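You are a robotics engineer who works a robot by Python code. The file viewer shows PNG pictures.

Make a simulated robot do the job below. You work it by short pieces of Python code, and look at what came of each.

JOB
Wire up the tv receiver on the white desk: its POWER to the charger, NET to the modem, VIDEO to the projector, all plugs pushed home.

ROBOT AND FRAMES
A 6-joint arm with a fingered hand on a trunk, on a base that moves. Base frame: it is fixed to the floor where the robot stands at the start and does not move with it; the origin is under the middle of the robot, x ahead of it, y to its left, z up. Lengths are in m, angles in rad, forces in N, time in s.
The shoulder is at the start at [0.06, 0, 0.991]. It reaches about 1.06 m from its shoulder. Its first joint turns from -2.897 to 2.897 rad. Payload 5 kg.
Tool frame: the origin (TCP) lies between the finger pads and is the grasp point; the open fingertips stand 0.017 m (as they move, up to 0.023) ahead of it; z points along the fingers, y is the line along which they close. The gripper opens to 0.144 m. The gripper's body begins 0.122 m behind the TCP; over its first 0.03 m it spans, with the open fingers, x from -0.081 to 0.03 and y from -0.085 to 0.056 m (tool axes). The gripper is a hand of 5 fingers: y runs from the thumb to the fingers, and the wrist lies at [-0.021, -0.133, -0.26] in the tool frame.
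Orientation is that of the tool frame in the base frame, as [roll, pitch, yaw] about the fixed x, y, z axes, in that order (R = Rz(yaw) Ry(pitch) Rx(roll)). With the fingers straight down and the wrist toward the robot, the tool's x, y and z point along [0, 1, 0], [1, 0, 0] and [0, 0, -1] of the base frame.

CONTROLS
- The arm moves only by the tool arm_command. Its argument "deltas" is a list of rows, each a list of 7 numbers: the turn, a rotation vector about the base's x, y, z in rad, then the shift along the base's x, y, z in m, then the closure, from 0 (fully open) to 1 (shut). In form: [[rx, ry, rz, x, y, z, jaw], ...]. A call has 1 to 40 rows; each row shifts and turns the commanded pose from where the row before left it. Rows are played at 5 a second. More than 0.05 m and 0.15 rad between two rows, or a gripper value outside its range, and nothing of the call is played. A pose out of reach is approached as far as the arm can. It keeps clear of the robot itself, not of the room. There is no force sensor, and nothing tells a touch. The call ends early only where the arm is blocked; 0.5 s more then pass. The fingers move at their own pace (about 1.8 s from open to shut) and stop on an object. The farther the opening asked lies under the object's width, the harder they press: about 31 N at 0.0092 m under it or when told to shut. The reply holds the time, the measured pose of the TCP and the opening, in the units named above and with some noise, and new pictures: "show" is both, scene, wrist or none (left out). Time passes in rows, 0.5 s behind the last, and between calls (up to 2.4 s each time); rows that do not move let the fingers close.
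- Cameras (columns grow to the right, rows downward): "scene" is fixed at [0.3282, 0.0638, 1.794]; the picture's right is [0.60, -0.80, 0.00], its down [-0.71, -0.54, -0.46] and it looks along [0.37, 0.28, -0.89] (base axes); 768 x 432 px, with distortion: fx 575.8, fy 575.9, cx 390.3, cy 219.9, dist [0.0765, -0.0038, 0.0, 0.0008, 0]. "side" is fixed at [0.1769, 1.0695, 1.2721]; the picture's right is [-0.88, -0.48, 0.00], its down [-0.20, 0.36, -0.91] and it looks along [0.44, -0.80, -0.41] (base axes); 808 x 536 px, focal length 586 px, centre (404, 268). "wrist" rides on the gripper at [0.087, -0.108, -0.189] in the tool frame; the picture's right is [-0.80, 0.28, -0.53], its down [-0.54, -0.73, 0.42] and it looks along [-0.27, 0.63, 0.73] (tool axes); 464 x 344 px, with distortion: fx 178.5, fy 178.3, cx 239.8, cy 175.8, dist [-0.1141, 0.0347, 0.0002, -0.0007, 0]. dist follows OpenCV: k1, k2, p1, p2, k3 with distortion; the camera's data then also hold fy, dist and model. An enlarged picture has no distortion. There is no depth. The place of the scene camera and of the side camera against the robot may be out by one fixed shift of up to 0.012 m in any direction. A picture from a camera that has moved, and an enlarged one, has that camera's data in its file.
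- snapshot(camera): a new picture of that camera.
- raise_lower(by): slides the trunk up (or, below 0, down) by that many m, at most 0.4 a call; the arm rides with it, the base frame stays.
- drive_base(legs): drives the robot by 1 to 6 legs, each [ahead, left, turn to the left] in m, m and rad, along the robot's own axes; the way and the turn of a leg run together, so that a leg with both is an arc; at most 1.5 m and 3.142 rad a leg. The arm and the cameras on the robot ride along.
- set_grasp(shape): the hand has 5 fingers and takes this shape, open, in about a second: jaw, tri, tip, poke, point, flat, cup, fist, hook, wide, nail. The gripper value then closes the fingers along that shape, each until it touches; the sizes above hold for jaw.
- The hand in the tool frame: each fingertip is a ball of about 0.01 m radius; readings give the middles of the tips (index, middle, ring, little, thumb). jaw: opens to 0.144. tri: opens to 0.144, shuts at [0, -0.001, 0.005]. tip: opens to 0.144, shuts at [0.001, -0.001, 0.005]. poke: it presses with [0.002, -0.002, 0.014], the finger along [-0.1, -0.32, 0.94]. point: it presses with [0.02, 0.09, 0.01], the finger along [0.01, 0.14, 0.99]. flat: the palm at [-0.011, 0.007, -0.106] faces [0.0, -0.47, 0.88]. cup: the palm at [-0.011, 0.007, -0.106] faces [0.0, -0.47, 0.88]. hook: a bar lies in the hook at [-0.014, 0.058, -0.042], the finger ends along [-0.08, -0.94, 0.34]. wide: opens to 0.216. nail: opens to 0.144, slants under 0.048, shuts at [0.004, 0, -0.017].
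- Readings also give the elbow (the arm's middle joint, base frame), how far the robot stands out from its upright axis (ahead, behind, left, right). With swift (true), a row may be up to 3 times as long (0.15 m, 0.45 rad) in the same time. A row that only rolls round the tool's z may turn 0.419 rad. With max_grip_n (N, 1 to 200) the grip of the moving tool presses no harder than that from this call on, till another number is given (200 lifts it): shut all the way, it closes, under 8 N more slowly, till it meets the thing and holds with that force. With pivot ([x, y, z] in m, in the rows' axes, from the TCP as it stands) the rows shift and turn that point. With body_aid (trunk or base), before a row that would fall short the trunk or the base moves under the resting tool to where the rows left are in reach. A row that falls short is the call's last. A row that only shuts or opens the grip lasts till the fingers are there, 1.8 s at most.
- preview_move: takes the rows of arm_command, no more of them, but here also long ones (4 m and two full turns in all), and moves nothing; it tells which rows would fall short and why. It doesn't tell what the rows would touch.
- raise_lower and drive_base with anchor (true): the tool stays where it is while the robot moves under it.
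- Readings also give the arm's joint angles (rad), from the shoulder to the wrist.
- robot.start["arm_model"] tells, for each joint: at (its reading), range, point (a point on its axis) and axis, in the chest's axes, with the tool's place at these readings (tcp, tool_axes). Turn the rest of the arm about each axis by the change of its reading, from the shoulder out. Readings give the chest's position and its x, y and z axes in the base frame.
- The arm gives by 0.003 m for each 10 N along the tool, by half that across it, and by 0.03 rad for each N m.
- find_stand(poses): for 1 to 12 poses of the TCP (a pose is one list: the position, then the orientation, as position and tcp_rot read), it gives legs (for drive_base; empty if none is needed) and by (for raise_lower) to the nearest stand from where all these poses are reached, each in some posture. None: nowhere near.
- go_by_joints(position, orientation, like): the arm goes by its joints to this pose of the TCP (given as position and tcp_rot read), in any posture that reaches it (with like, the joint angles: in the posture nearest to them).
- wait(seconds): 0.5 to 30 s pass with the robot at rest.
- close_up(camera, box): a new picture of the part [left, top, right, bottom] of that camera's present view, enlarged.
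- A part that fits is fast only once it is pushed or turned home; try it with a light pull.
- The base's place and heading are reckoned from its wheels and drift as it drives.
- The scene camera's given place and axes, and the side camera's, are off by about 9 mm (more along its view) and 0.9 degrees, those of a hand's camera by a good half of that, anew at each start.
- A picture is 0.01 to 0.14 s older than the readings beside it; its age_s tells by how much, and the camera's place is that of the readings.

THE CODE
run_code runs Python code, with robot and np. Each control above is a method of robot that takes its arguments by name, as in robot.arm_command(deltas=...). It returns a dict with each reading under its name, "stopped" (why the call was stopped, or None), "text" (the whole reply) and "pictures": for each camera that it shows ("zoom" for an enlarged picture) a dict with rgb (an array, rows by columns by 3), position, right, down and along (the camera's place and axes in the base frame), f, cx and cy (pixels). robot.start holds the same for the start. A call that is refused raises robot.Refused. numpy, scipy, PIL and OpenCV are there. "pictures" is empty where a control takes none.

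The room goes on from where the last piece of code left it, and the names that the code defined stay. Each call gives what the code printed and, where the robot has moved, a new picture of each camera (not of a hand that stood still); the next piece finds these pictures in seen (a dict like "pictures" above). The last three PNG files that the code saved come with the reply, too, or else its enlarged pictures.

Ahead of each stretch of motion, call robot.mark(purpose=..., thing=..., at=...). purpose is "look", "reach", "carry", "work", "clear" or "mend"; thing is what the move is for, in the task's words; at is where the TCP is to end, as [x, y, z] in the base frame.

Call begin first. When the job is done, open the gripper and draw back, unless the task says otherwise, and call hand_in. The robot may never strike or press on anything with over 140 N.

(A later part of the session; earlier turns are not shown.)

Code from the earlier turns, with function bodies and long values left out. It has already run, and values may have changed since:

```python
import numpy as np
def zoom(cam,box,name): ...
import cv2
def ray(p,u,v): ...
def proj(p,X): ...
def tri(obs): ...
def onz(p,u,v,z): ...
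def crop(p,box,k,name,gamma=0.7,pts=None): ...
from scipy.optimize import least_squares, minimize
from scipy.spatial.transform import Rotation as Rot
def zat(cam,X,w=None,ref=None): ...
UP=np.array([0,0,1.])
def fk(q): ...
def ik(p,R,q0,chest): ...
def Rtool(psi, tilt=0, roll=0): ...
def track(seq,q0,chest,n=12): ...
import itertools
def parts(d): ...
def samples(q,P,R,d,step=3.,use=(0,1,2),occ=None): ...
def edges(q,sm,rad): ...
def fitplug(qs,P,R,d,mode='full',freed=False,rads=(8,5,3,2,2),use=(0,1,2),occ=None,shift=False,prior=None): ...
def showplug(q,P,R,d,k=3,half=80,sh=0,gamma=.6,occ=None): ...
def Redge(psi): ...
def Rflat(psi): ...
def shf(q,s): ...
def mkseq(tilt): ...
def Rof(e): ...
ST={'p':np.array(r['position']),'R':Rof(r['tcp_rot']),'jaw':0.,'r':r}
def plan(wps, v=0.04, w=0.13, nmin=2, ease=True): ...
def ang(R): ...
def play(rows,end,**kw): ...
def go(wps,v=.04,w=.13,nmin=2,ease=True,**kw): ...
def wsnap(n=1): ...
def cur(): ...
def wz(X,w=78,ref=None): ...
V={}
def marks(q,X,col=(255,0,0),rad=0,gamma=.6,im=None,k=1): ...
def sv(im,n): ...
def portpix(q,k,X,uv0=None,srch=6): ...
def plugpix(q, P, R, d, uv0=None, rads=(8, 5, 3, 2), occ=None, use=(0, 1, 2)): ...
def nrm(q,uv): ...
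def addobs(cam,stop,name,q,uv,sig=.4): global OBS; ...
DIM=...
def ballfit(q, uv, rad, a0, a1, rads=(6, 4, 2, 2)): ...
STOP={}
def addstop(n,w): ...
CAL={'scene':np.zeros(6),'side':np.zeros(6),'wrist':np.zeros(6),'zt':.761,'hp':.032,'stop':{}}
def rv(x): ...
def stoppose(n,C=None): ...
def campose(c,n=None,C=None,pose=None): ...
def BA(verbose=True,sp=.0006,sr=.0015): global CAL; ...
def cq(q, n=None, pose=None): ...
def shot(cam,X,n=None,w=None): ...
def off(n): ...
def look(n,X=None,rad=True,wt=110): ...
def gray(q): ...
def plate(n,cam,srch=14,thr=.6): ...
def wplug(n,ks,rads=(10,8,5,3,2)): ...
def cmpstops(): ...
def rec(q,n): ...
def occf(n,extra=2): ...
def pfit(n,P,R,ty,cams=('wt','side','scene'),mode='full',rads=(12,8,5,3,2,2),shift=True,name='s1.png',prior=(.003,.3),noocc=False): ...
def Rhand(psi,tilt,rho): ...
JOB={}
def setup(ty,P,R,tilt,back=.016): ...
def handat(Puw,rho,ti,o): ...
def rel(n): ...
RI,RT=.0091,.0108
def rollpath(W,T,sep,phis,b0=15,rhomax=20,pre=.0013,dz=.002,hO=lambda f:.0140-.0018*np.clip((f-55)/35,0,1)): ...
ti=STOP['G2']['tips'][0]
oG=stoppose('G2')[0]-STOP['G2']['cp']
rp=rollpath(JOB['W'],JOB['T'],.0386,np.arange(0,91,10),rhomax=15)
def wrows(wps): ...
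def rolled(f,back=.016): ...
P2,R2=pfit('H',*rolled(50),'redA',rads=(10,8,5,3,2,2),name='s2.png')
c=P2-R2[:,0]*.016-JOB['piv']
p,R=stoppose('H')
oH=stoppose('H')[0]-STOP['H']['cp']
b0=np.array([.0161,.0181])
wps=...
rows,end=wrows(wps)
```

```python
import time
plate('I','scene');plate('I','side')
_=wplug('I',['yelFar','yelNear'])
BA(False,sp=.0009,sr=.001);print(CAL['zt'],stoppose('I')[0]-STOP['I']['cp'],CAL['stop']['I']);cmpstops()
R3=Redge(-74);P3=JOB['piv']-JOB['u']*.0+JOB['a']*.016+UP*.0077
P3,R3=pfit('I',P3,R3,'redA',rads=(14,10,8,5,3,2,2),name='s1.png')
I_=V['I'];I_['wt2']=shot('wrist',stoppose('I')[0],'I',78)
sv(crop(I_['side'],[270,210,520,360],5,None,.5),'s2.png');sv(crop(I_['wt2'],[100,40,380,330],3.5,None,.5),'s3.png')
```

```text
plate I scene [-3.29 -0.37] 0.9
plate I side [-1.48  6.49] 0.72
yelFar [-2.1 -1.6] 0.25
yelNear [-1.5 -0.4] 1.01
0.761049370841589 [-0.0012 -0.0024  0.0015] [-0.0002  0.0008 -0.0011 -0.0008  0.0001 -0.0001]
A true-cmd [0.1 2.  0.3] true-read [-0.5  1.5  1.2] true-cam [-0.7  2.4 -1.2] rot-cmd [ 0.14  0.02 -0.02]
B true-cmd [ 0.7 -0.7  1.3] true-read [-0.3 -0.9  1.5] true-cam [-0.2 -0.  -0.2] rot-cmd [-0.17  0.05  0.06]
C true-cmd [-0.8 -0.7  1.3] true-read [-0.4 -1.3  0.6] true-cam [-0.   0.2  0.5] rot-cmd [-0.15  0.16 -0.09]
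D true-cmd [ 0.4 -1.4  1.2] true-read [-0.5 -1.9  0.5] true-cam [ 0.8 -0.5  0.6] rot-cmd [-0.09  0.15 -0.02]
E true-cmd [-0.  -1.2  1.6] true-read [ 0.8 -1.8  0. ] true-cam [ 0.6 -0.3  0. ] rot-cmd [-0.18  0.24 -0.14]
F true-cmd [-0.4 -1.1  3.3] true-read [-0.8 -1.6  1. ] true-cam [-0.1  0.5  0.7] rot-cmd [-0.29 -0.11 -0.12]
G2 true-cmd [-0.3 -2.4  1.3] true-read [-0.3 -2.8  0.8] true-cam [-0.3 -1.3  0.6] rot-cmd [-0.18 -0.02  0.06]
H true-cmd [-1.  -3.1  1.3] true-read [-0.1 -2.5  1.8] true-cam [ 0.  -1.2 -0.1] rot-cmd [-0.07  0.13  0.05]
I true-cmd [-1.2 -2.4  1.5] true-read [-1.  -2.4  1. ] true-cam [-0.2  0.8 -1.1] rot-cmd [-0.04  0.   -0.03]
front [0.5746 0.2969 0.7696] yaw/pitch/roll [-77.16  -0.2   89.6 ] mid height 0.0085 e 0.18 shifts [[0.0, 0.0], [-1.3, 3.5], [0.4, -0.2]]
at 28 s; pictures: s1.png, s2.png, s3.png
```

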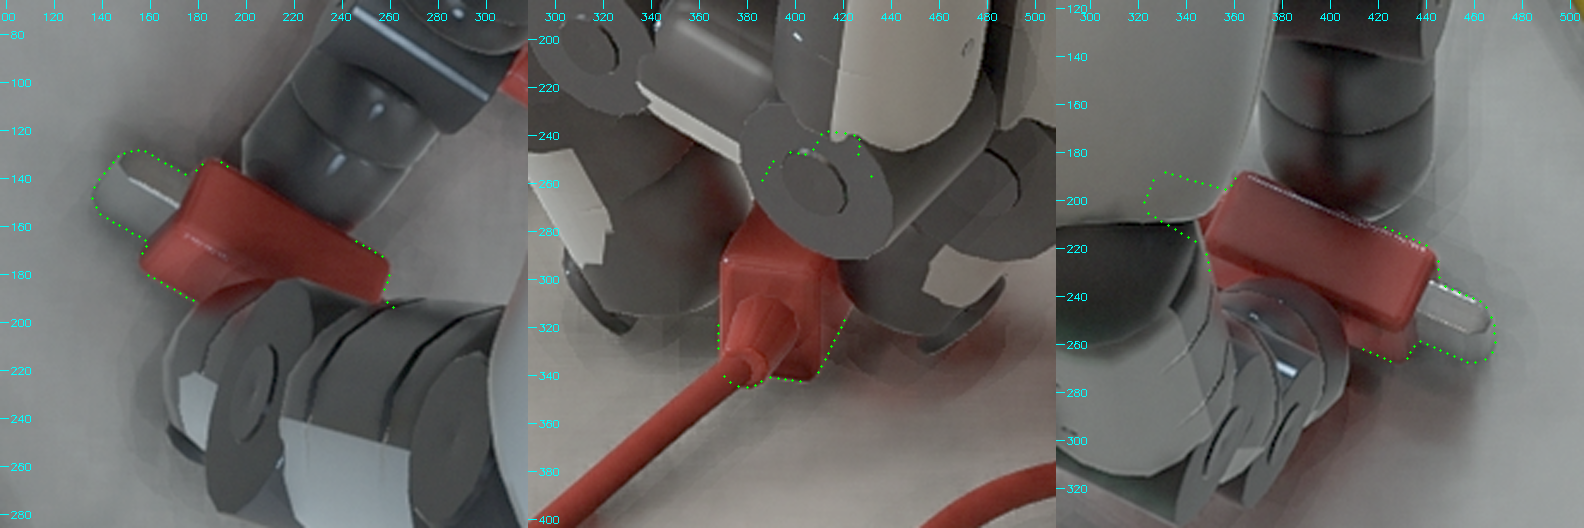

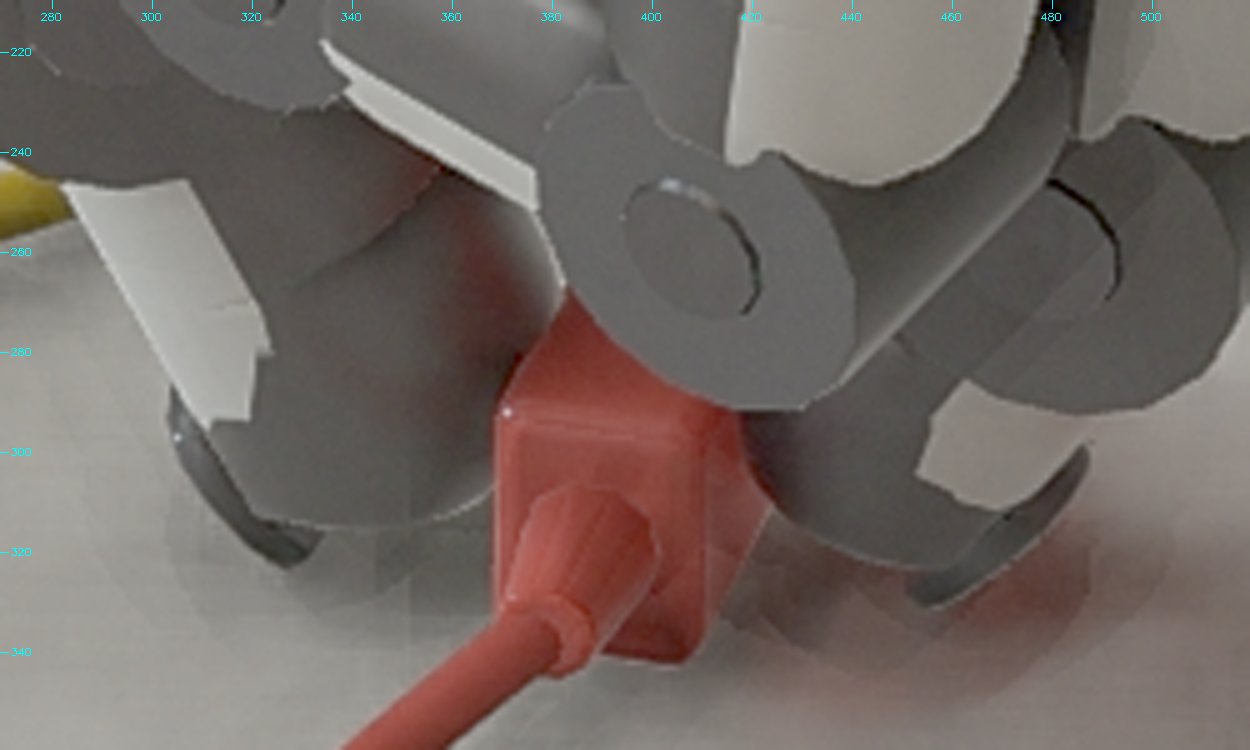

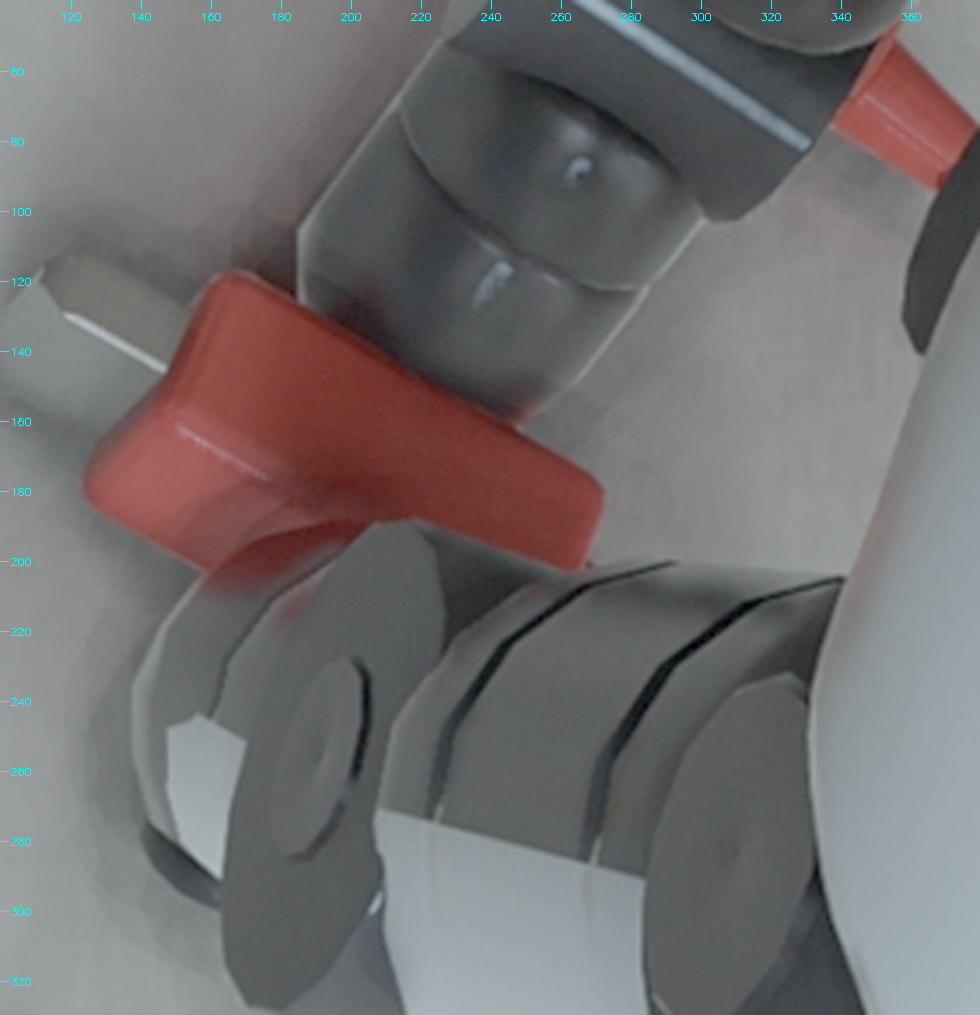

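```python
def sim(path,W,T,mf,mt,tau,err,c=0.5,steps=9000,mg=.25,rec=10):
    # path: (K,n,5) or (K,5): index u,w, thumb u,w, hand roll(deg); mm, N. err (n,4): du,dw,dsep,- 
    n=len(mf);path=np.array(path,float)
    if path.ndim==2:path=np.repeat(path[:,None],n,1)
    path=path.copy();path[...,0]+=err[:,0]+err[:,2]/2;path[...,2]+=err[:,0]-err[:,2]/2+0*err[:,2];path[...,1]+=err[:,1];path[...,3]+=err[:,1]
    path[...,0]-=err[:,2]/2;path[...,2]-=err[:,2]/2
    X=np.tile([-T/2,W/2],(n,1)).astype(float);ph=np.zeros(n);h=np.array([T/2-c,W/2-c]);cs=np.array([[1,1],[1,-1],[-1,1],[-1,-1]])*h
    Bp=np.stack([path[0,:,:2],path[0,:,2:4]],1).copy();rad=np.array([9.1,10.8]);hm=np.array([10.9,12.4]);kn=15.;kf=np.array([5.,3.3])
    st=np.zeros((n,4));sb=np.zeros((n,2));g=1/(kn*7);gr=g/((W*W+T*T)/4);dX=np.zeros((n,2));dph=np.zeros(n);dB=np.zeros((n,2,2));rho=np.radians(path[0,:,4]);out=[]
    K=len(path)-1
    for it in range(steps+600):
        s=min(it/steps,1)*K;i=min(int(s),K-1);cp=path[i]*(1-(s-i))+path[i+1]*(s-i);r2=np.radians(cp[:,4]);drot=r2-rho;rho=r2   # ccw positive
        co,si=np.cos(ph)[:,None],np.sin(ph)[:,None]   # ph ccw; forward roll is negative
        rx=co*cs[:,0]-si*cs[:,1];ry=si*cs[:,0]+co*cs[:,1]-c;N=kn*np.maximum(0,-(X[:,1:]+ry))
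        st=np.clip(st-kn*(dX[:,:1]-dph[:,None]*ry),-mt[:,None]*N,mt[:,None]*N)
        F=np.stack([st.sum(1),N.sum(1)-mg],1);M=(rx*N-ry*st).sum(1)-ph*tau*mg/(np.pi/2)
        d=Bp-X[:,None];lx=co*d[...,0]+si*d[...,1];ly=-si*d[...,0]+co*d[...,1];ex=lx-np.clip(lx,-h[0],h[0]);ey=ly-np.clip(ly,-h[1],h[1]);L=np.hypot(ex,ey)+1e-9
        nx=(co*ex-si*ey)/L;ny=(si*ex+co*ey)/L;Nb=kn*np.maximum(0,rad+c-L);px=d[...,0]-nx*rad;py=d[...,1]-ny*rad
        vx=dB[...,0]+drot[:,None]*ny*rad-(dX[:,:1]-dph[:,None]*py);vy=dB[...,1]-drot[:,None]*nx*rad-(dX[:,1:]+dph[:,None]*px)
        sb=np.clip(sb+kn*(-ny*vx+nx*vy),-mf[:,None]*Nb,mf[:,None]*Nb);fx=-nx*Nb-ny*sb;fy=-ny*Nb+nx*sb
        F+=np.stack([fx.sum(1),fy.sum(1)],1);M+=(px*fy-py*fx).sum(1)
        FB=kf*(np.stack([cp[:,:2],cp[:,2:4]],1)-Bp)-np.stack([fx,fy],-1);FB[...,1]+=kn*np.maximum(0,hm-Bp[...,1])
        dX=F*g;dph=M*gr;dB=FB*g*1.5;X=X+dX;ph=ph+dph;Bp=Bp+dB
        if it%(steps//rec)==0 or it==steps+599:out.append(np.c_[-np.degrees(ph),X,Nb,lx,ly])
    return np.array(out)
def rollpath2(W,T,sep,d0,pre=1.3,rhomax=20,hO=lambda f:13.8-1.6*np.clip((f-60)/30,0,1),phis=np.arange(0,91,10),dz=2.,b0=0,lag=0):
    out=[];rho0=None
    for f in phis:
        fr=np.radians(f);rho=15.
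        for it in range(30):
            dr=np.radians((rho0-rho) if rho0 is not None else 0);be=np.radians(b0)+dr;d=d0+9.1*(fr-be);n=fr
            if d<0:n=fr-d/9.1;d=0
            if d>T:n=fr-(d-T)/9.1;d=T
            cc=np.array([W*np.sin(fr)-d*np.cos(fr),W*np.cos(fr)+d*np.sin(fr)]);P=cc+9.1*np.array([np.sin(n),np.cos(n)])
            g=np.clip(np.arctan2(cc[0],cc[1]),-.35,.35);P=P-pre*np.array([np.sin(g),np.cos(g)]);P[1]=max(P[1],10.5)
            rho=min(rhomax,np.degrees(np.arcsin((P[1]-hO(f))/sep)+dz/sep));ln=np.radians(rho)-dz/sep
        if rho0 is None:rho0=rho
        out.append([*P,*(P-sep*np.array([np.cos(ln),np.sin(ln)])),rho])
    out=np.array(out);st=out[0]+[0,3,0,3,0]
    return np.vstack([st,out])
G=list(itertools.product([.6,.8,1,1.4],[.3,.5,.8],[6,20]));mf,mt,tau=np.array(G).T
t0=time.time()
old=rollpath2(15.4,12,38.6,0,rhomax=15,b0=15);o=sim(old,15.4,12,mf,mt,tau,np.tile([1.3,0,0],(len(G),1)))
print('old');[print(g,o[:,i,0].round(0)) for i,g in enumerate(G)]
new=rollpath2(15.4,12,34.3,1,rhomax=15);print(new.round(1));o=sim(new,15.4,12,mf,mt,tau,np.zeros((len(G),3)))
print('new');[print(g,o[:,i,0].round(0),o[-1,i,3:5].round(1)) for i,g in enumerate(G)];print(time.time()-t0)
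```

```text
old
(0.6, 0.3, 6) [-0.  0.  0.  0.  0.  0.  0.  0.  0.  0.  0.  0.]
(0.6, 0.3, 20) [-0.  0.  0.  0.  0.  0.  0.  0.  0.  0.  0.  0.]
(0.6, 0.5, 6) [-0.  0.  0.  0.  0.  0.  1.  2.  3.  2.  0.  0.]
(0.6, 0.5, 20) [-0.  0.  0.  0.  0.  0.  1.  2.  2.  1.  0.  0.]
(0.6, 0.8, 6) [-0.  0.  0.  0.  0.  0.  3. 14. 22. 28. 34. 35.]
(0.6, 0.8, 20) [-0.  0.  0.  0.  0.  0.  3. 13. 21. 27. 34. 34.]
(0.8, 0.3, 6) [-0.  0.  9. 19. 29. 39. 39. 37. 34. 27. 24. 24.]
(0.8, 0.3, 20) [-0.  0.  9. 19. 29. 38. 32. 26. 20. 13. 10.  9.]
(0.8, 0.5, 6) [-0.  0.  9. 19. 29. 39. 39. 37. 34. 27. 25. 25.]
(0.8, 0.5, 20) [-0.  0.  9. 19. 29. 38. 33. 28. 22. 16. 13. 12.]
(0.8, 0.8, 6) [-0.  0.  9. 19. 29. 39. 39. 37. 35. 28. 25. 25.]
(0.8, 0.8, 20) [-0.  0.  9. 19. 29. 38. 33. 28. 24. 18. 14. 13.]
(1, 0.3, 6) [-0.  0.  9. 19. 29. 39. 40. 38. 35. 28. 26. 25.]
(1, 0.3, 20) [-0.  0.  9. 19. 29. 39. 33. 27. 21. 14. 11. 10.]
(1, 0.5, 6) [-0.  0.  9. 19. 29. 39. 40. 38. 35. 29. 26. 26.]
(1, 0.5, 20) [-0.  0.  9. 19. 29. 39. 34. 29. 23. 17. 14. 13.]
(1, 0.8, 6) [-0.  0.  9. 19. 29. 39. 40. 38. 36. 29. 26. 26.]
(1, 0.8, 20) [-0.  0.  9. 19. 29. 39. 34. 29. 25. 19. 15. 14.]
(1.4, 0.3, 6) [-0.  0.  9. 19. 29. 39. 42. 40. 37. 30. 28. 28.]
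(1.4, 0.3, 20) [-0.  0.  9. 19. 29. 39. 35. 28. 22. 15. 13. 11.]
(1.4, 0.5, 6) [-0.  0.  9. 19. 29. 39. 42. 40. 37. 31. 28. 28.]
(1.4, 0.5, 20) [-0.  0.  9. 19. 29. 39. 36. 31. 25. 18. 16. 15.]
(1.4, 0.8, 6) [-0.  0.  9. 19. 29. 39. 42. 40. 38. 31. 28. 28.]
(1.4, 0.8, 20) [-0.  0.  9. 19. 29. 39. 36. 31. 26. 20. 16. 16.]
[[ -0.9  26.2 -34.5  19.3  15. ]
 [ -0.9  23.2 -34.5  16.3  15. ]
 [  1.7  23.3 -31.9  16.3  15. ]
 [  4.3  23.2 -29.2  16.2  15. ]
 [  7.   22.8 -26.5  15.9  15. ]
 [  9.8  22.2 -23.8  15.3  15. ]
 [ 12.6  21.4 -21.   14.4  15. ]
 [ 15.6  20.  -18.1  13.8  13.7]
 [ 18.6  18.  -15.3  13.3  11.2]
 [ 21.5  15.4 -12.7  12.7   7.8]
 [ 23.9  12.2 -10.4  12.2   3.4]]
new
(0.6, 0.3, 6) [-0.  1.  9. 19. 29. 39. 46. 47. 43. 46. 38. 25.] [0.6 0.6]
(0.6, 0.3, 20) [-0.  1.  9. 19. 29. 39. 41. 34. 26. 19. 12. 10.] [0.  0.1]
(0.6, 0.5, 6) [-0.  1.  9. 19. 29. 39. 46. 47. 43. 47. 47. 29.] [1.3 2.5]
(0.6, 0.5, 20) [-0.  1.  9. 19. 29. 39. 41. 35. 28. 21. 14. 13.] [0.  0.1]
(0.6, 0.8, 6) [-0.  1.  9. 19. 29. 39. 46. 47. 47. 47. 54. 55.] [ 0.  10.6]
(0.6, 0.8, 20) [-0.  1.  9. 19. 29. 39. 41. 35. 30. 23. 16. 15.] [0.  0.3]
(0.8, 0.3, 6) [-0.  1.  9. 19. 29. 39. 49. 59. 55. 57. 69. 70.] [1.8 4.5]
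(0.8, 0.3, 20) [-0.  1.  9. 19. 29. 39. 49. 55. 48. 52. 59. 59.] [1.4 7.3]
(0.8, 0.5, 6) [-0.  1.  9. 19. 29. 39. 49. 60. 66. 75. 87. 87.] [1.2 2.4]
(0.8, 0.5, 20) [-0.  1.  9. 19. 29. 39. 49. 56. 49. 54. 60. 61.] [0.3 8.3]
(0.8, 0.8, 6) [-0.  1.  9. 19. 29. 39. 49. 60. 66. 78. 89. 89.] [1.1 2.4]
(0.8, 0.8, 20) [-0.  1.  9. 19. 29. 39. 49. 56. 53. 59. 68. 79.] [1.  3.3]
(1, 0.3, 6) [-0.  1.  9. 19. 29. 39. 49. 63. 61. 60. 67. 67.] [0.6 5.8]
(1, 0.3, 20) [-0.  1.  9. 19. 29. 39. 49. 61. 57. 59. 65. 66.] [0.8 6. ]
(1, 0.5, 6) [-0.  1.  9. 19. 29. 39. 49. 60. 72. 84. 90. 90.] [0.4 3. ]
(1, 0.5, 20) [-0.  1.  9. 19. 29. 39. 49. 60. 70. 78. 89. 89.] [0.9 2.5]
(1, 0.8, 6) [-0.  1.  9. 19. 29. 39. 49. 60. 70. 81. 90. 90.] [1.2 2.2]
(1, 0.8, 20) [-0.  1.  9. 19. 29. 39. 49. 60. 70. 78. 89. 89.] [1.  2.4]
(1.4, 0.3, 6) [-0.  1.  9. 19. 29. 39. 49. 64. 66. 64. 70. 70.] [0.3 5.3]
(1.4, 0.3, 20) [-0.  1.  9. 19. 29. 39. 49. 61. 66. 66. 73. 73.] [0.2 4.8]
(1.4, 0.5, 6) [-0.  1.  9. 19. 29. 39. 49. 60. 72. 83. 90. 90.] [0.  3.5]
(1.4, 0.5, 20) [-0.  1.  9. 19. 29. 39. 49. 60. 70. 82. 90. 90.] [0.3 3.1]
(1.4, 0.8, 6) [-0.  1.  9. 19. 29. 39. 49. 60. 70. 81. 90. 90.] [1.2 2.2]
(1.4, 0.8, 20) [-0.  1.  9. 19. 29. 39. 49. 60. 70. 81. 90. 90.] [1.1 2.3]
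7.934403419494629
at 28 s; pictures: none, as the robot has not moved
```

```python
import shutil,os;print(os.cpu_count())
def sim2(path,W,T,mf,mt,tau,c,steps=5000,mg=.3,rec=20):
    # path (K,n,5): index u,w, thumb u,w, roll; all per-case arrays float32
    f4=np.float32;n=len(mf);path=path.astype(f4);mf=mf.astype(f4);mt=mt.astype(f4);c=c.astype(f4);W=f4(W)+0*c;T=f4(T)+0*c
    Xu=-T/2;Xw=W/2;ph=0*c;hx=T/2-c;hy=W/2-c;cx=np.array([1,1,-1,-1],f4)[:,None]*hx;cy=np.array([1,-1,1,-1],f4)[:,None]*hy
    Bu=path[0,:,[0,2]].copy();Bw=path[0,:,[1,3]].copy();rad=np.array([[9.1],[10.8]],f4);hm=np.array([[10.9],[12.4]],f4);kn=f4(15);kf=f4(7)
    st=np.zeros((4,n),f4);sb=np.zeros((2,n),f4);g=f4(1/(15*4.5));gr=g/((W*W+T*T)/4);dXu=dXw=dph=0*c;dBu=dBw=0*sb;rho=np.radians(path[0,:,4]);out=[];K=len(path)-1
    kt=(tau*mg/(np.pi/2)).astype(f4);low=0*c;mx=0*c;PT=np.ascontiguousarray(path.transpose(0,2,1))
    for it in range(steps+300):
        s=min(it/steps,1)*K;i=min(int(s),K-1);cp=PT[i]*f4(1-(s-i))+PT[i+1]*f4(s-i);r2=cp[4]*f4(np.pi/180);drot=r2-rho;rho=r2
        co,si=np.cos(ph),np.sin(ph);rx=co*cx-si*cy;ry=si*cx+co*cy-c;N=kn*np.maximum(0,-(Xw+ry));m=mt*N
        st=np.minimum(np.maximum(st-kn*(dXu-dph*ry),-m),m);M=(rx*N-ry*st).sum(0)-ph*kt
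        du=Bu-Xu;dw=Bw-Xw;lx=co*du+si*dw;ly=co*dw-si*du;ex=lx-np.minimum(np.maximum(lx,-hx),hx);ey=ly-np.minimum(np.maximum(ly,-hy),hy);L=np.sqrt(ex*ex+ey*ey)+f4(1e-6)
        nx=(co*ex-si*ey)/L;ny=(si*ex+co*ey)/L;Nb=kn*np.maximum(0,rad+c-L);px=du-nx*rad;py=dw-ny*rad
        vt=-ny*(dBu-dXu+dph*py)+nx*(dBw-dXw-dph*px)-drot*rad;m=mf*Nb;sb=np.minimum(np.maximum(sb+kn*vt,-m),m);fx=-nx*Nb-ny*sb;fy=nx*sb-ny*Nb
        M+=(px*fy-py*fx).sum(0);eu=cp[0:3:2]-Bu;ew=cp[1:4:2]-Bw
        eu=eu-eu.sum(0)*f4(7/(14+6.7));ew=ew-ew.sum(0)*f4(7/(14+3.3))
        dXu=(st.sum(0)+fx.sum(0))*g;dXw=(N.sum(0)-f4(mg)+fy.sum(0))*g;dph=M*gr;dBu=(kf*eu-fx)*g*f4(1.5);dBw=(kf*ew-fy+kn*np.maximum(0,hm-Bw))*g*f4(1.5)
        Xu=Xu+dXu;Xw=Xw+dXw;ph=ph+dph;Bu=Bu+dBu;Bw=Bw+dBw
        if s>1.2: low=low+np.maximum(0,1.5-Nb[0])/steps
        if it%(steps//rec)==0 or it==steps+299:out.append(np.stack([-np.degrees(ph),Xu,Xw,Nb[0],Nb[1],lx[0],lx[1],ly[0],ly[1],N.sum(0)],1))
    return np.array(out),low
def scen(n,seed):
    g=np.random.default_rng(seed);from scipy.stats import qmc,norm
    x=qmc.Sobol(7,seed=seed).random(n);mf=.8+.6*x[:,0];mt=.35+(np.minimum(1,mf)-.35)*x[:,1]
    return dict(mf=mf,mt=mt,tau=8+14*x[:,2],c=.1+1.2*x[:,3],du=(x[:,4]*2-1)*1.3,dw=(x[:,5]*2-1)*.8,ds=(x[:,6]*2-1)*1.3)
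def mkpath(x,dz=2.):
    # x: sep, then knots of (index u, index w, thumb w)
    sep=x[0];k=np.array(x[1:]).reshape(-1,3);k=np.vstack([k[0]+[0,3.5,3.5],k]);ln=np.arcsin(np.clip((k[:,1]-k[:,2])/sep,-.5,.6))
    return np.c_[k[:,0],k[:,1],k[:,0]-sep*np.cos(ln),k[:,2],np.degrees(ln+dz/sep)]
def evalp(xs,W,T,sc,steps=5000,close=2.):
    n=len(sc['mf']);Ps=[]
    for x in xs:
        p=np.repeat(mkpath(x)[:,None],n,1);p[...,[0,2]]+=sc['du'][:,None];p[...,[1,3]]+=sc['dw'][:,None];p[...,2]-=sc['ds']
        e=p[-1:].copy();e[...,0]-=close+np.maximum(0,sc['ds']);e[...,2]+=close+np.maximum(0,sc['ds']);Ps.append(np.concatenate([p,e]))
    tl=lambda k:np.tile(sc[k],len(xs))
    o,low=sim2(np.concatenate(Ps,1),W,T,tl('mf'),tl('mt'),tl('tau'),tl('c'),steps)
    f=o[-1,:,0];cost=np.clip((np.abs(90-f)-4)/35,0,1.3)+low*.7+np.maximum(0,o[:,:,9].max(0)-16)*.02+(o[-1,:,3]<2)*.5
    return cost.reshape(len(xs),n),o.reshape(len(o),len(xs),n,-1)
def x0for(W,T,d0=1,pre=1.6,rhomax=15,dsep=-1):
    sep=W+19.9+dsep;p=rollpath2(W,T,sep,d0,pre,rhomax,phis=np.array([0,25,45,60,75,90.]))[1:];return np.r_[sep,p[:,[0,1,3]].ravel()]
sc=scen(64,0);t0=time.time();cand=[(d0,pre,ds) for d0 in (0,2,4,6) for pre in (1.6,3) for ds in (-2.5,-1,.5)]
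cs,o=evalp([x0for(15.4,12,d0,pre,15,ds) for d0,pre,ds in cand],15.4,12,sc)
for k,c_,f in zip(cand,cs,o[-1,:,:,0]):print(k,c_.mean().round(2),(f>65).mean().round(2),np.percentile(f,[5,25,50]).round())
print(time.time()-t0)
```

```text
2
(0, 1.6, -2.5) 0.47 0.84 [34. 83. 87.]
(0, 1.6, -1) 0.53 0.78 [11. 71. 88.]
(0, 1.6, 0.5) 0.65 0.73 [12. 64. 88.]
(0, 3, -2.5) 0.12 1.0 [83. 86. 88.]
(0, 3, -1) 0.14 1.0 [83. 89. 90.]
(0, 3, 0.5) 0.21 0.95 [69. 87. 90.]
(2, 1.6, -2.5) 0.75 0.69 [ 1. 61. 87.]
(2, 1.6, -1) 0.82 0.58 [ 4. 52. 87.]
(2, 1.6, 0.5) 0.97 0.53 [ 6. 43. 80.]
(2, 3, -2.5) 0.09 0.98 [84. 88. 89.]
(2, 3, -1) 0.13 0.98 [76. 89. 90.]
(2, 3, 0.5) 0.21 0.94 [66. 87. 89.]
(4, 1.6, -2.5) 1.09 0.48 [-0. 48. 63.]
(4, 1.6, -1) 1.17 0.45 [-0. 35. 52.]
(4, 1.6, 0.5) 1.25 0.45 [ 0. 19. 46.]
(4, 3, -2.5) 0.21 0.89 [48. 87. 90.]
(4, 3, -1) 0.26 0.89 [39. 89. 90.]
(4, 3, 0.5) 0.32 0.89 [31. 85. 89.]
(6, 1.6, -2.5) 1.38 0.39 [-1. 36. 49.]
(6, 1.6, -1) 1.41 0.39 [-0.  7. 43.]
(6, 1.6, 0.5) 1.51 0.38 [ 0. 12. 35.]
(6, 3, -2.5) 0.29 0.86 [24. 90. 90.]
(6, 3, -1) 0.3 0.86 [11. 88. 90.]
(6, 3, 0.5) 0.33 0.86 [13. 87. 89.]
3.7960846424102783
at 28 s; pictures: none, as the robot has not moved
```

```python
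def optimise(W,T,rhomax,iters=9,seed=1):
    g=np.random.default_rng(seed);mu=x0for(W,T,1,3.2,rhomax,-1.8);sd=np.r_[.7,np.tile([.7,.6,.6],6)]
    def fix(x):
        x=x.copy();k=x[1:].reshape(-1,3);k[:,2]=np.maximum(k[:,2],k[:,1]-x[0]*np.sin(np.radians(rhomax)-2/x[0]));k[:,2]=np.maximum(k[:,2],11);k[:,1]=np.maximum(k[:,1],9.5);return x
    for it in range(iters):
        sc=scen(64,100+it);z=g.standard_normal((14,len(mu)));zz=z[:,1:].reshape(14,6,3);zz[:]=.6*zz+.8*g.standard_normal((14,1,3));z[:,1:]=zz.reshape(14,-1)
        xs=[fix(mu+s*sd*a) for a in z for s in (1,-1)];cs,o=evalp(xs,W,T,sc,4000);m=cs.mean(1);b=np.argsort(m)[:7];w=np.log(8)-np.log(np.arange(1,8));mu=fix(w@np.array(xs)[b]/w.sum());sd*=.93
    sc=scen(256,7);cs,o=evalp([mu,x0for(W,T,1,3.2,rhomax,-1.8)],W,T,sc,8000)
    for c_,f in zip(cs,o[-1,:,:,0]):print(W,T,c_.mean().round(2),(f>65).mean().round(3),np.percentile(f,[2,5,25,50]).round())
    print('sep %.1f'%mu[0]);print(mkpath(mu).round(1));print(np.median(o[:,0],1)[::2].round(1))
    return mu
OPT={}
t0=time.time();OPT['redA']=optimise(15.3,12,15);OPT['redC']=optimise(12.2,11,15);print(time.time()-t0)
```

```text
15.3 12 0.0 1.0 [87. 88. 89. 91.]
15.3 12 0.08 1.0 [84. 86. 88. 89.]
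sep 31.8
[[ -3.   23.7 -34.3  18.   13.9]
 [ -3.   20.2 -34.3  14.5  13.9]
 [  3.6  19.7 -27.6  14.2  13.6]
 [  8.2  18.3 -23.1  12.9  13.3]
 [ 14.3  15.9 -17.2  12.3  10. ]
 [ 16.6  12.8 -15.1  12.1   4.9]
 [ 21.4   9.6 -10.3  11.5   0.2]]
[[  0.3  -6.    7.5  10.9   0.    3.  -28.3  16.   10.3   0. ]
 [  0.7  -5.9   7.5   5.7   0.    2.8 -28.4  16.4   9.5   6. ]
 [  7.6  -4.9   7.7   7.8   0.    2.  -28.1  16.2   5.5   8.4]
 [ 25.3  -2.2   8.6   8.2   0.   -0.7 -26.1  16.2  -3.2   9.3]
 [ 37.6  -0.3   8.7   8.7   0.   -2.6 -23.4  16.2  -8.4  10.4]
 [ 52.3   2.    8.4   8.8   0.   -4.5 -19.3  16.2 -12.6  10.9]
 [ 67.2   4.    7.6   8.8   0.   -6.7 -14.7  16.  -15.7   9.8]
 [ 76.6   4.8   6.7   8.3   1.   -7.7 -12.6  15.7 -16.8   9.8]
 [ 90.    4.8   5.7   5.9   5.2  -8.7  -9.7  15.7 -17.2  10.3]
 [ 91.    5.3   5.6   6.8  11.2  -8.   -9.7  15.9 -16.8  11.3]
 [ 91.    5.3   5.6  14.5  17.7  -8.1  -9.7  15.4 -16.3  11.3]]
12.2 11 0.0 1.0 [86. 87. 88. 89.]
12.2 11 0.12 0.98 [66. 72. 86. 89.]
sep 27.7
[[ -0.7  18.9 -28.3  16.4   9.4]
 [ -0.7  15.4 -28.3  12.9   9.4]
 [  3.6  15.3 -24.   12.6   9.7]
 [  7.7  15.  -19.9  12.5   9.2]
 [ 11.8  12.8 -15.9  11.7   6.6]
 [ 15.4  11.  -12.3  11.5   3.2]
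 [ 20.3   9.6  -7.4  11.2   0.7]]
[[  1.8  -5.5   5.6  34.9   0.    4.8 -22.8  12.8  10.3   0. ]
 [  2.   -5.3   5.8   8.4   0.    4.5 -23.1  14.6   9.9   8.7]
 [  7.4  -4.7   6.   10.    0.    3.8 -23.1  14.5   7.   10.4]
 [ 22.3  -2.9   6.8   9.4   0.    1.6 -22.5  14.6   0.3  10.2]
 [ 36.3  -1.    7.2   8.5   0.   -0.5 -20.7  14.6  -4.9   9.8]
 [ 49.8   0.7   7.2   8.3   0.   -2.3 -18.   14.6  -8.8  10.3]
 [ 61.7   2.3   6.8   8.    0.   -3.9 -15.1  14.7 -11.4  10.7]
 [ 72.3   3.6   6.2   6.6   3.   -5.  -13.5  14.7 -12.5  10.9]
 [ 84.5   5.2   5.3   4.5   7.5  -7.  -11.8  14.7 -13.9  10.7]
 [ 88.9   5.7   5.1   5.7  12.7  -7.7 -11.2  14.4 -14.   11.2]
 [ 88.7   5.7   5.1  12.7  19.2  -7.7 -11.2  13.9 -13.4  11.3]]
56.408507108688354
at 28 s; pictures: none, as the robot has not moved
```

```python
JOB_PATH={}
for k,(W,T) in (('redA',(15.3,12)),('redC',(12.2,11))): JOB_PATH[k]=(OPT[k]+x0for(W,T,1,3.2,14,-1.8))/2
xp=JOB_PATH['redA'];kp=mkpath(xp);print(xp[0],kp.round(1))
setup('redA',P3,R3,9);oI=stoppose('I')[0]-STOP['I']['cp'];rel('I')
def tipI(gap): return np.array([.001,gap/2+.0093,.0055])
gap=(xp[0]-19.9)*1e-3;jw=1-gap/.144;print(gap,jw)
t1=tipI(.020)
w1=handat([.0135,.0115],0,t1,oI);w2=handat([.0125,.019],4,t1,oI);w3=handat([.009,.026],9,t1,oI);w4=handat([.003,.028],13,t1,oI);w5=handat([kp[1,0]*1e-3,.0275],13.5,tipI(gap),oI)
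rows,end=wrows([(None,None,.86),(*w1,.86),(*w2,None),(*w3,None),(*w4,None),(*w5,jw),(None,None,None),(None,None,None),(None,None,None)])
print(robot.preview_move(deltas=rows.tolist())['text'])
robot.mark(purpose='mend',thing='red power cable, USB plug',at=end[0].tolist())
r=play(rows,end,max_grip_n=12)
J_=look('J',wt=90)
```

```text
32.57985364598466 [[ -1.9  24.2 -34.   18.3  14. ]
 [ -1.9  20.7 -34.   14.8  14. ]
 [  4.5  20.4 -27.5  14.5  13.8]
 [  9.4  19.1 -22.7  13.4  13.7]
 [ 14.7  16.9 -17.7  13.1  10.2]
 [ 18.   13.7 -14.5  12.6   5.5]
 [ 22.3  10.  -10.2  11.8   0.4]]
index u 9.1 w 11.8 along 2.1
thumb u -20.4 w 13.2 along -2.7
0.012679853645984665 0.9119454607917732
every row is in reach
fingertips at the last pose, as now bent (base frame): [[0.57, 0.312, 0.788], [0.599, 0.346, 0.855], [0.6, 0.371, 0.861], [0.598, 0.388, 0.867], [0.598, 0.321, 0.781]]
t 30.7 rows 9 pos [0.583, 0.3178, 0.7891] err mm [-0.9 -1.7  0.6] rot err deg [-0.23  0.12 -0.16] open 0.01 
 tips [0.0011, 0.0161, 0.0055] [0.0003, -0.0174, 0.0042] q [-0.058, 0.707, 0.0, 1.255, -1.489, 2.765, 1.798]
stop J cmd [0.5839 0.3195 0.7885] read-cmd [-0.9 -1.7  0.6] cam-cmd [-1.2 -3.6  1.4] rot read [-0.23  0.12 -0.16] cam [-0.17  0.17 -0.1 ]
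at 31 s; pictures: scene, wrist, side, s1.png, s2.png, s3.png
```

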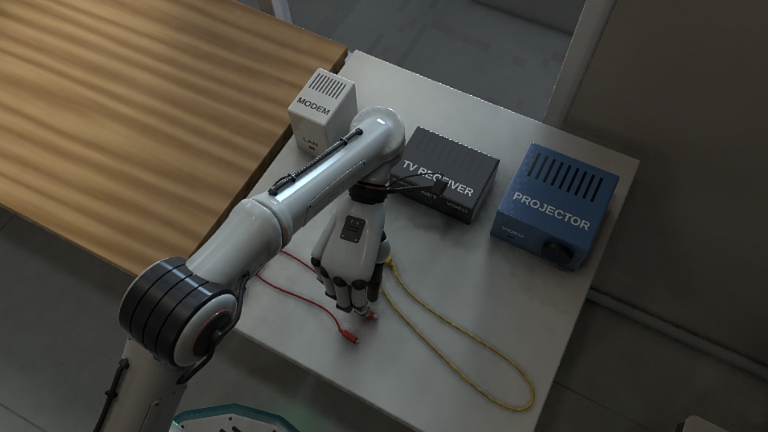

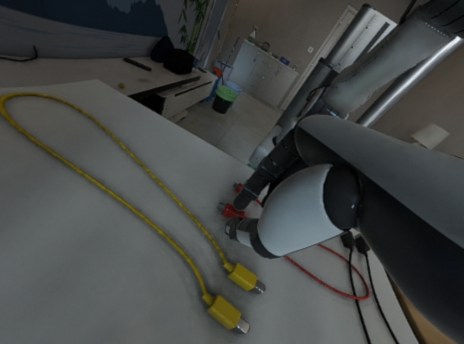

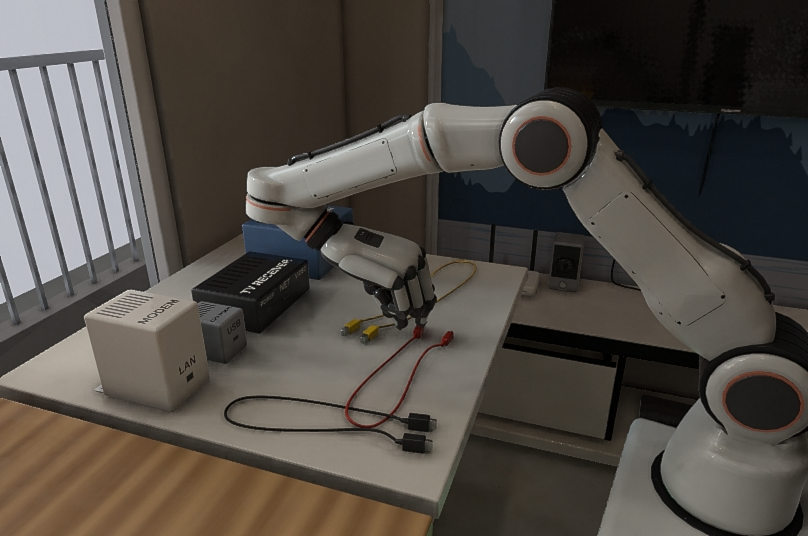

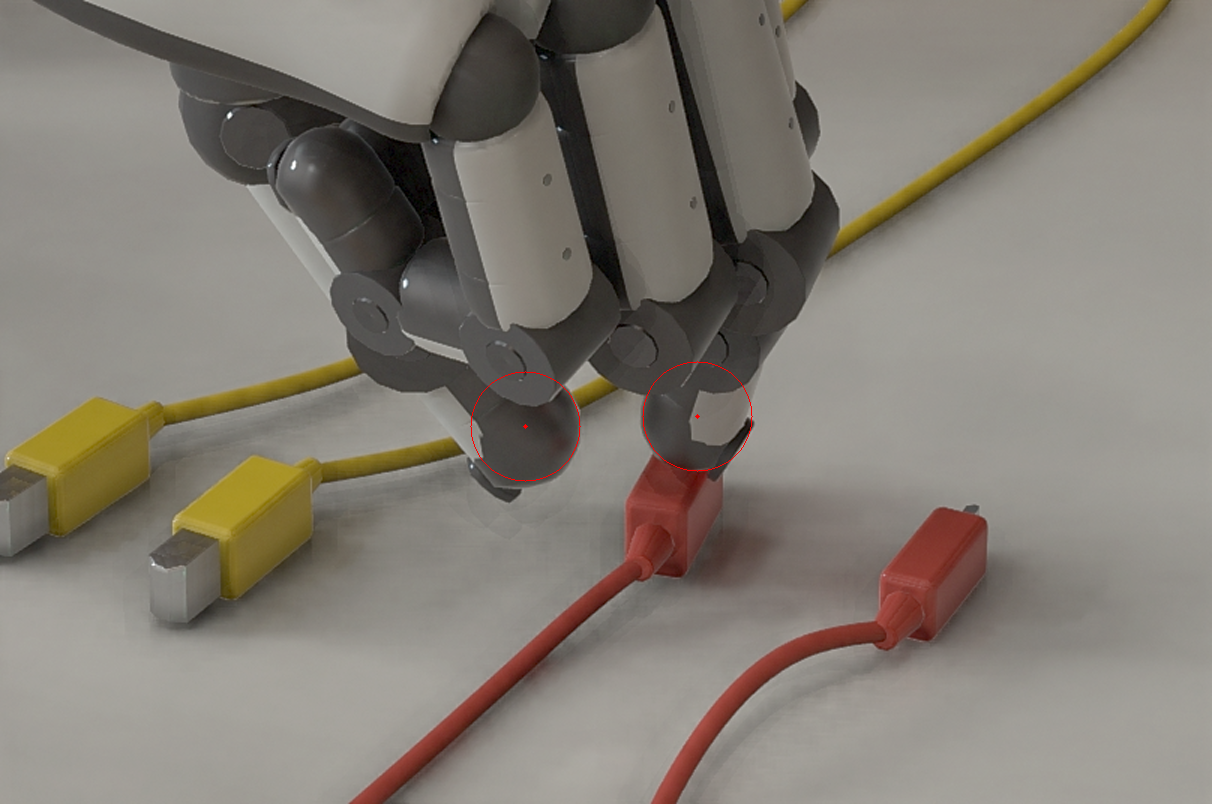

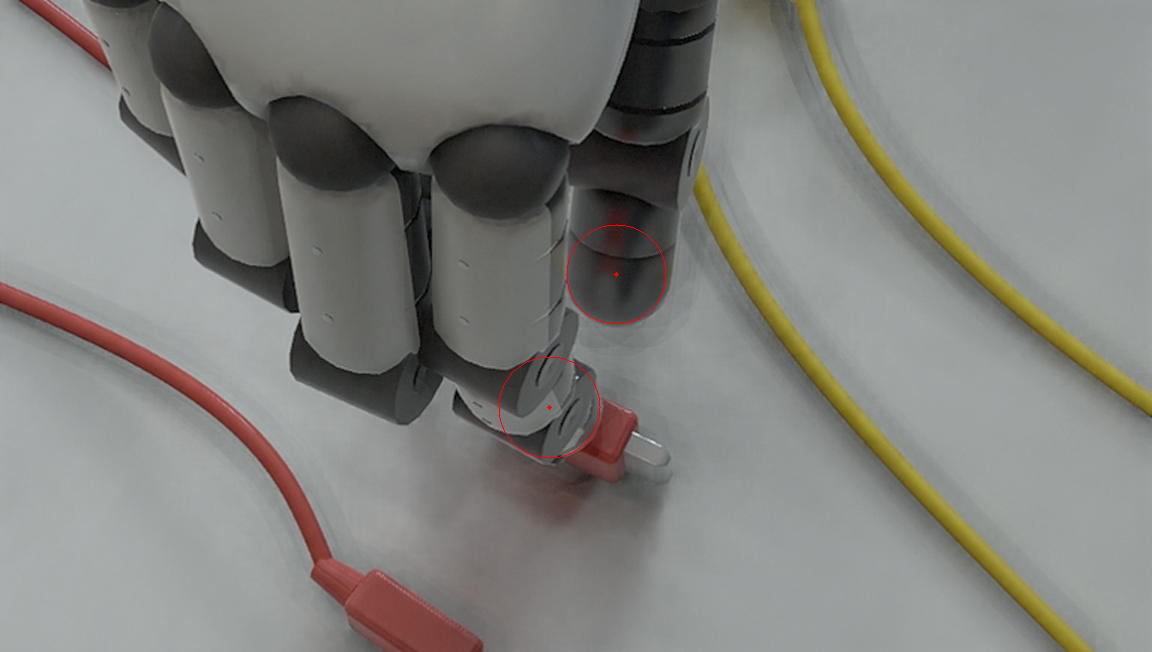

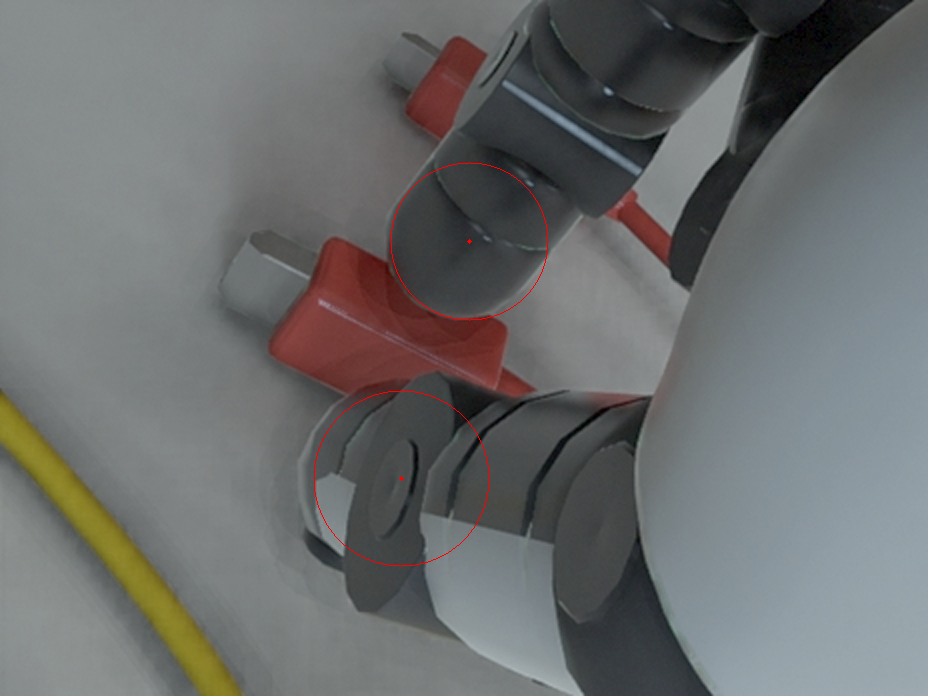

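```python
for n,s in STOP.items(): print(n,'cam-read base',((s['pc']-s['pm'])*1e3).round(1),'tool',(s['Rm'].T@(s['pc']-s['pm'])*1e3).round(1))
plate('J','scene');plate('J','side')
_=wplug('J',['yelFar','yelNear'])
BA(False,sp=.0009,sr=.001);print(CAL['zt'],stoppose('J')[0]-STOP['J']['cp'],CAL['stop']['J'])
def pfit(n,P,R,ty,cams=('wt','side','scene'),mode='full',rads=(12,8,5,3,2,2),shift=True,name='s1.png',prior=(.003,.3),noocc=False):
    qs=[cq(V[n][c],n) for c in cams];oc=None if noocc else occf(n)
    P,R,d,sh,e=fitplug(qs,P,R,DIM[ty],mode,rads=rads,occ=oc,prior=prior)
    if shift: P,R,d,sh,e=fitplug(qs,P,R,DIM[ty],mode,rads=(3,2,2),occ=oc,shift=True,prior=(.0003,.3))
    sv(np.hstack([showplug(q,P,R,DIM[ty],2.4,110,s,occ=oc) for q,s in zip(qs,sh)]),name)
    V[n]['fq']={c:shf(q,s) for c,q,s in zip(cams,qs,sh)}
    print('front',P,'yaw/pitch/roll',ang(R),'mid height',round((P-R[:,0]*.014)[2]-CAL['zt'],4),'e',round(e,2),'shifts',sh.round(1).tolist())
    return P,R
P4,R4=pfit('J',P3,R3,'redA',rads=(8,5,3,2,2))
def tipfit(n,i,arcs,rad,name='s2.png'):
    # ball centre from outline arcs in several (plug-aligned) pictures
    p,R=stoppose(n);X=p+R@STOP[n]['tips'][i];X0=X.copy();fq=V[n]['fq'];x=np.r_[X*1e3,rad*1e3]
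    def pts(q,x,a):
        c=x[:3]*1e-3;v=c-q['position'];D=np.linalg.norm(v);v/=D;e1=q['right']-v*(q['right']@v);e1/=np.linalg.norm(e1);e2=np.cross(v,e1);th=np.radians(np.linspace(*a,30))
        return proj(q,c+x[3]*1e-3*(np.outer(np.cos(th),e1)+np.outer(np.sin(th),e2))),proj(q,c)[0]
    for rd in (6,4,3,2):
        T={}
        for c,a in arcs.items():
            pp,cc=pts(fq[c],x,a);nn=(pp-cc)/np.linalg.norm(pp-cc,axis=1)[:,None];t,g=edges(fq[c],np.c_[np.zeros((30,4)),pp,nn],rd);T[c]=(pp+nn*t[:,None],nn,np.clip(g/15,0,1))
        x=least_squares(lambda y:np.concatenate([((pts(fq[c],y,arcs[c])[0]-T[c][0])*T[c][1]).sum(1)*T[c][2] for c in arcs]+[(y[:3]-X0*1e3)/1.5,[(y[3]-rad*1e3)/.2]]),x,loss='cauchy',f_scale=1).x
    ims=[]
    for c,a in arcs.items():
        pp,cc=pts(fq[c],x,a);bx=[int(cc[0])-60,int(cc[1])-60,int(cc[0])+60,int(cc[1])+60];im=crop(fq[c],bx,4,None,.5)
        for s,t in pp:cv2.circle(im,(int((s-bx[0]+.5)*4),int((t-bx[1]+.5)*4)),1,(0,255,0),-1)
        ims.append(im)
    sv(np.hstack(ims),name);X=x[:3]*1e-3;print('tip',i,'r %.1f'%x[3],'tool',R.T@(X-p),'reading',STOP[n]['tips'][i]);return X
bi=tipfit('J',0,{'wt':(45,200),'side':(95,215)},.0096)
bt=tipfit('J',4,{'side':(-25,85),'scene':(10,170)},.0108,'s3.png')
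setup('redA',P4,R4,9);JOB['piv'][2]=(P4-R4[:,0]*.016)[2]-JOB['W']/2;print(JOB['piv'],CAL['zt']);rel('J')
for b in (bi,bt): d_=b-JOB['piv'];print('seen u %.1f w %.1f along %.1f'%(d_@JOB['u']*1e3,d_[2]*1e3,d_@JOB['a']*1e3))
```

```text
A cam-read base [ 0.2 -0.9  2.4] tool [ 0.2  0.9 -2.4]
B cam-read base [-0.1 -0.8  1.7] tool [ 1.2  0.2 -1.5]
C cam-read base [-0.3 -1.5  0. ] tool [1.4 0.4 0.3]
D cam-read base [-1.4 -1.5 -0.1] tool [1.3 1.5 0.5]
E cam-read base [ 0.2 -1.5 -0. ] tool [ 1.5 -0.1  0.4]
F cam-read base [-0.7 -2.1  0.2] tool [2.1 0.8 0.3]
G2 cam-read base [-0.  -1.4  0.2] tool [1.4 0.4 0.1]
H cam-read base [-0.2 -1.3  1.8] tool [ 1.4  0.8 -1.5]
I cam-read base [-0.8 -3.2  2.1] tool [ 3.1  1.7 -1.7]
J cam-read base [-0.3 -1.9  0.9] tool [ 1.9  0.9 -0.4]
plate J scene [-0.66 -2.14] 0.91
plate J side [-1.94  0.41] 0.75
yelFar [-1.1 -2.8] 0.33
yelNear [-1.4 -0.3] 0.79
0.761014153003052 [-0.001  -0.0032  0.0015] [ 0.0002  0.0003  0.0001 -0.0004  0.0004  0.    ]
front [0.5737 0.2966 0.7694] yaw/pitch/roll [-78.29   0.41  89.53] mid height 0.0083 e 0.12 shifts [[0.0, 0.0], [-1.3, 2.2], [-0.0, -0.1]]
tip 0 r 9.3 tool [0.0021 0.0152 0.0061] reading [0.0011 0.0161 0.0055]
tip 4 r 10.8 tool [ 0.0007 -0.0175  0.0044] reading [ 0.0003 -0.0174  0.0042]
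[0.5646 0.311  0.7617] 0.761014153003052
index u -2.1 w 27.2 along 0.9
thumb u -34.9 w 20.3 along -0.7
seen u -3.0 w 26.6 along 2.0
seen u -35.0 w 20.2 along -0.3
at 31 s; pictures: s1.png, s2.png, s3.png
```

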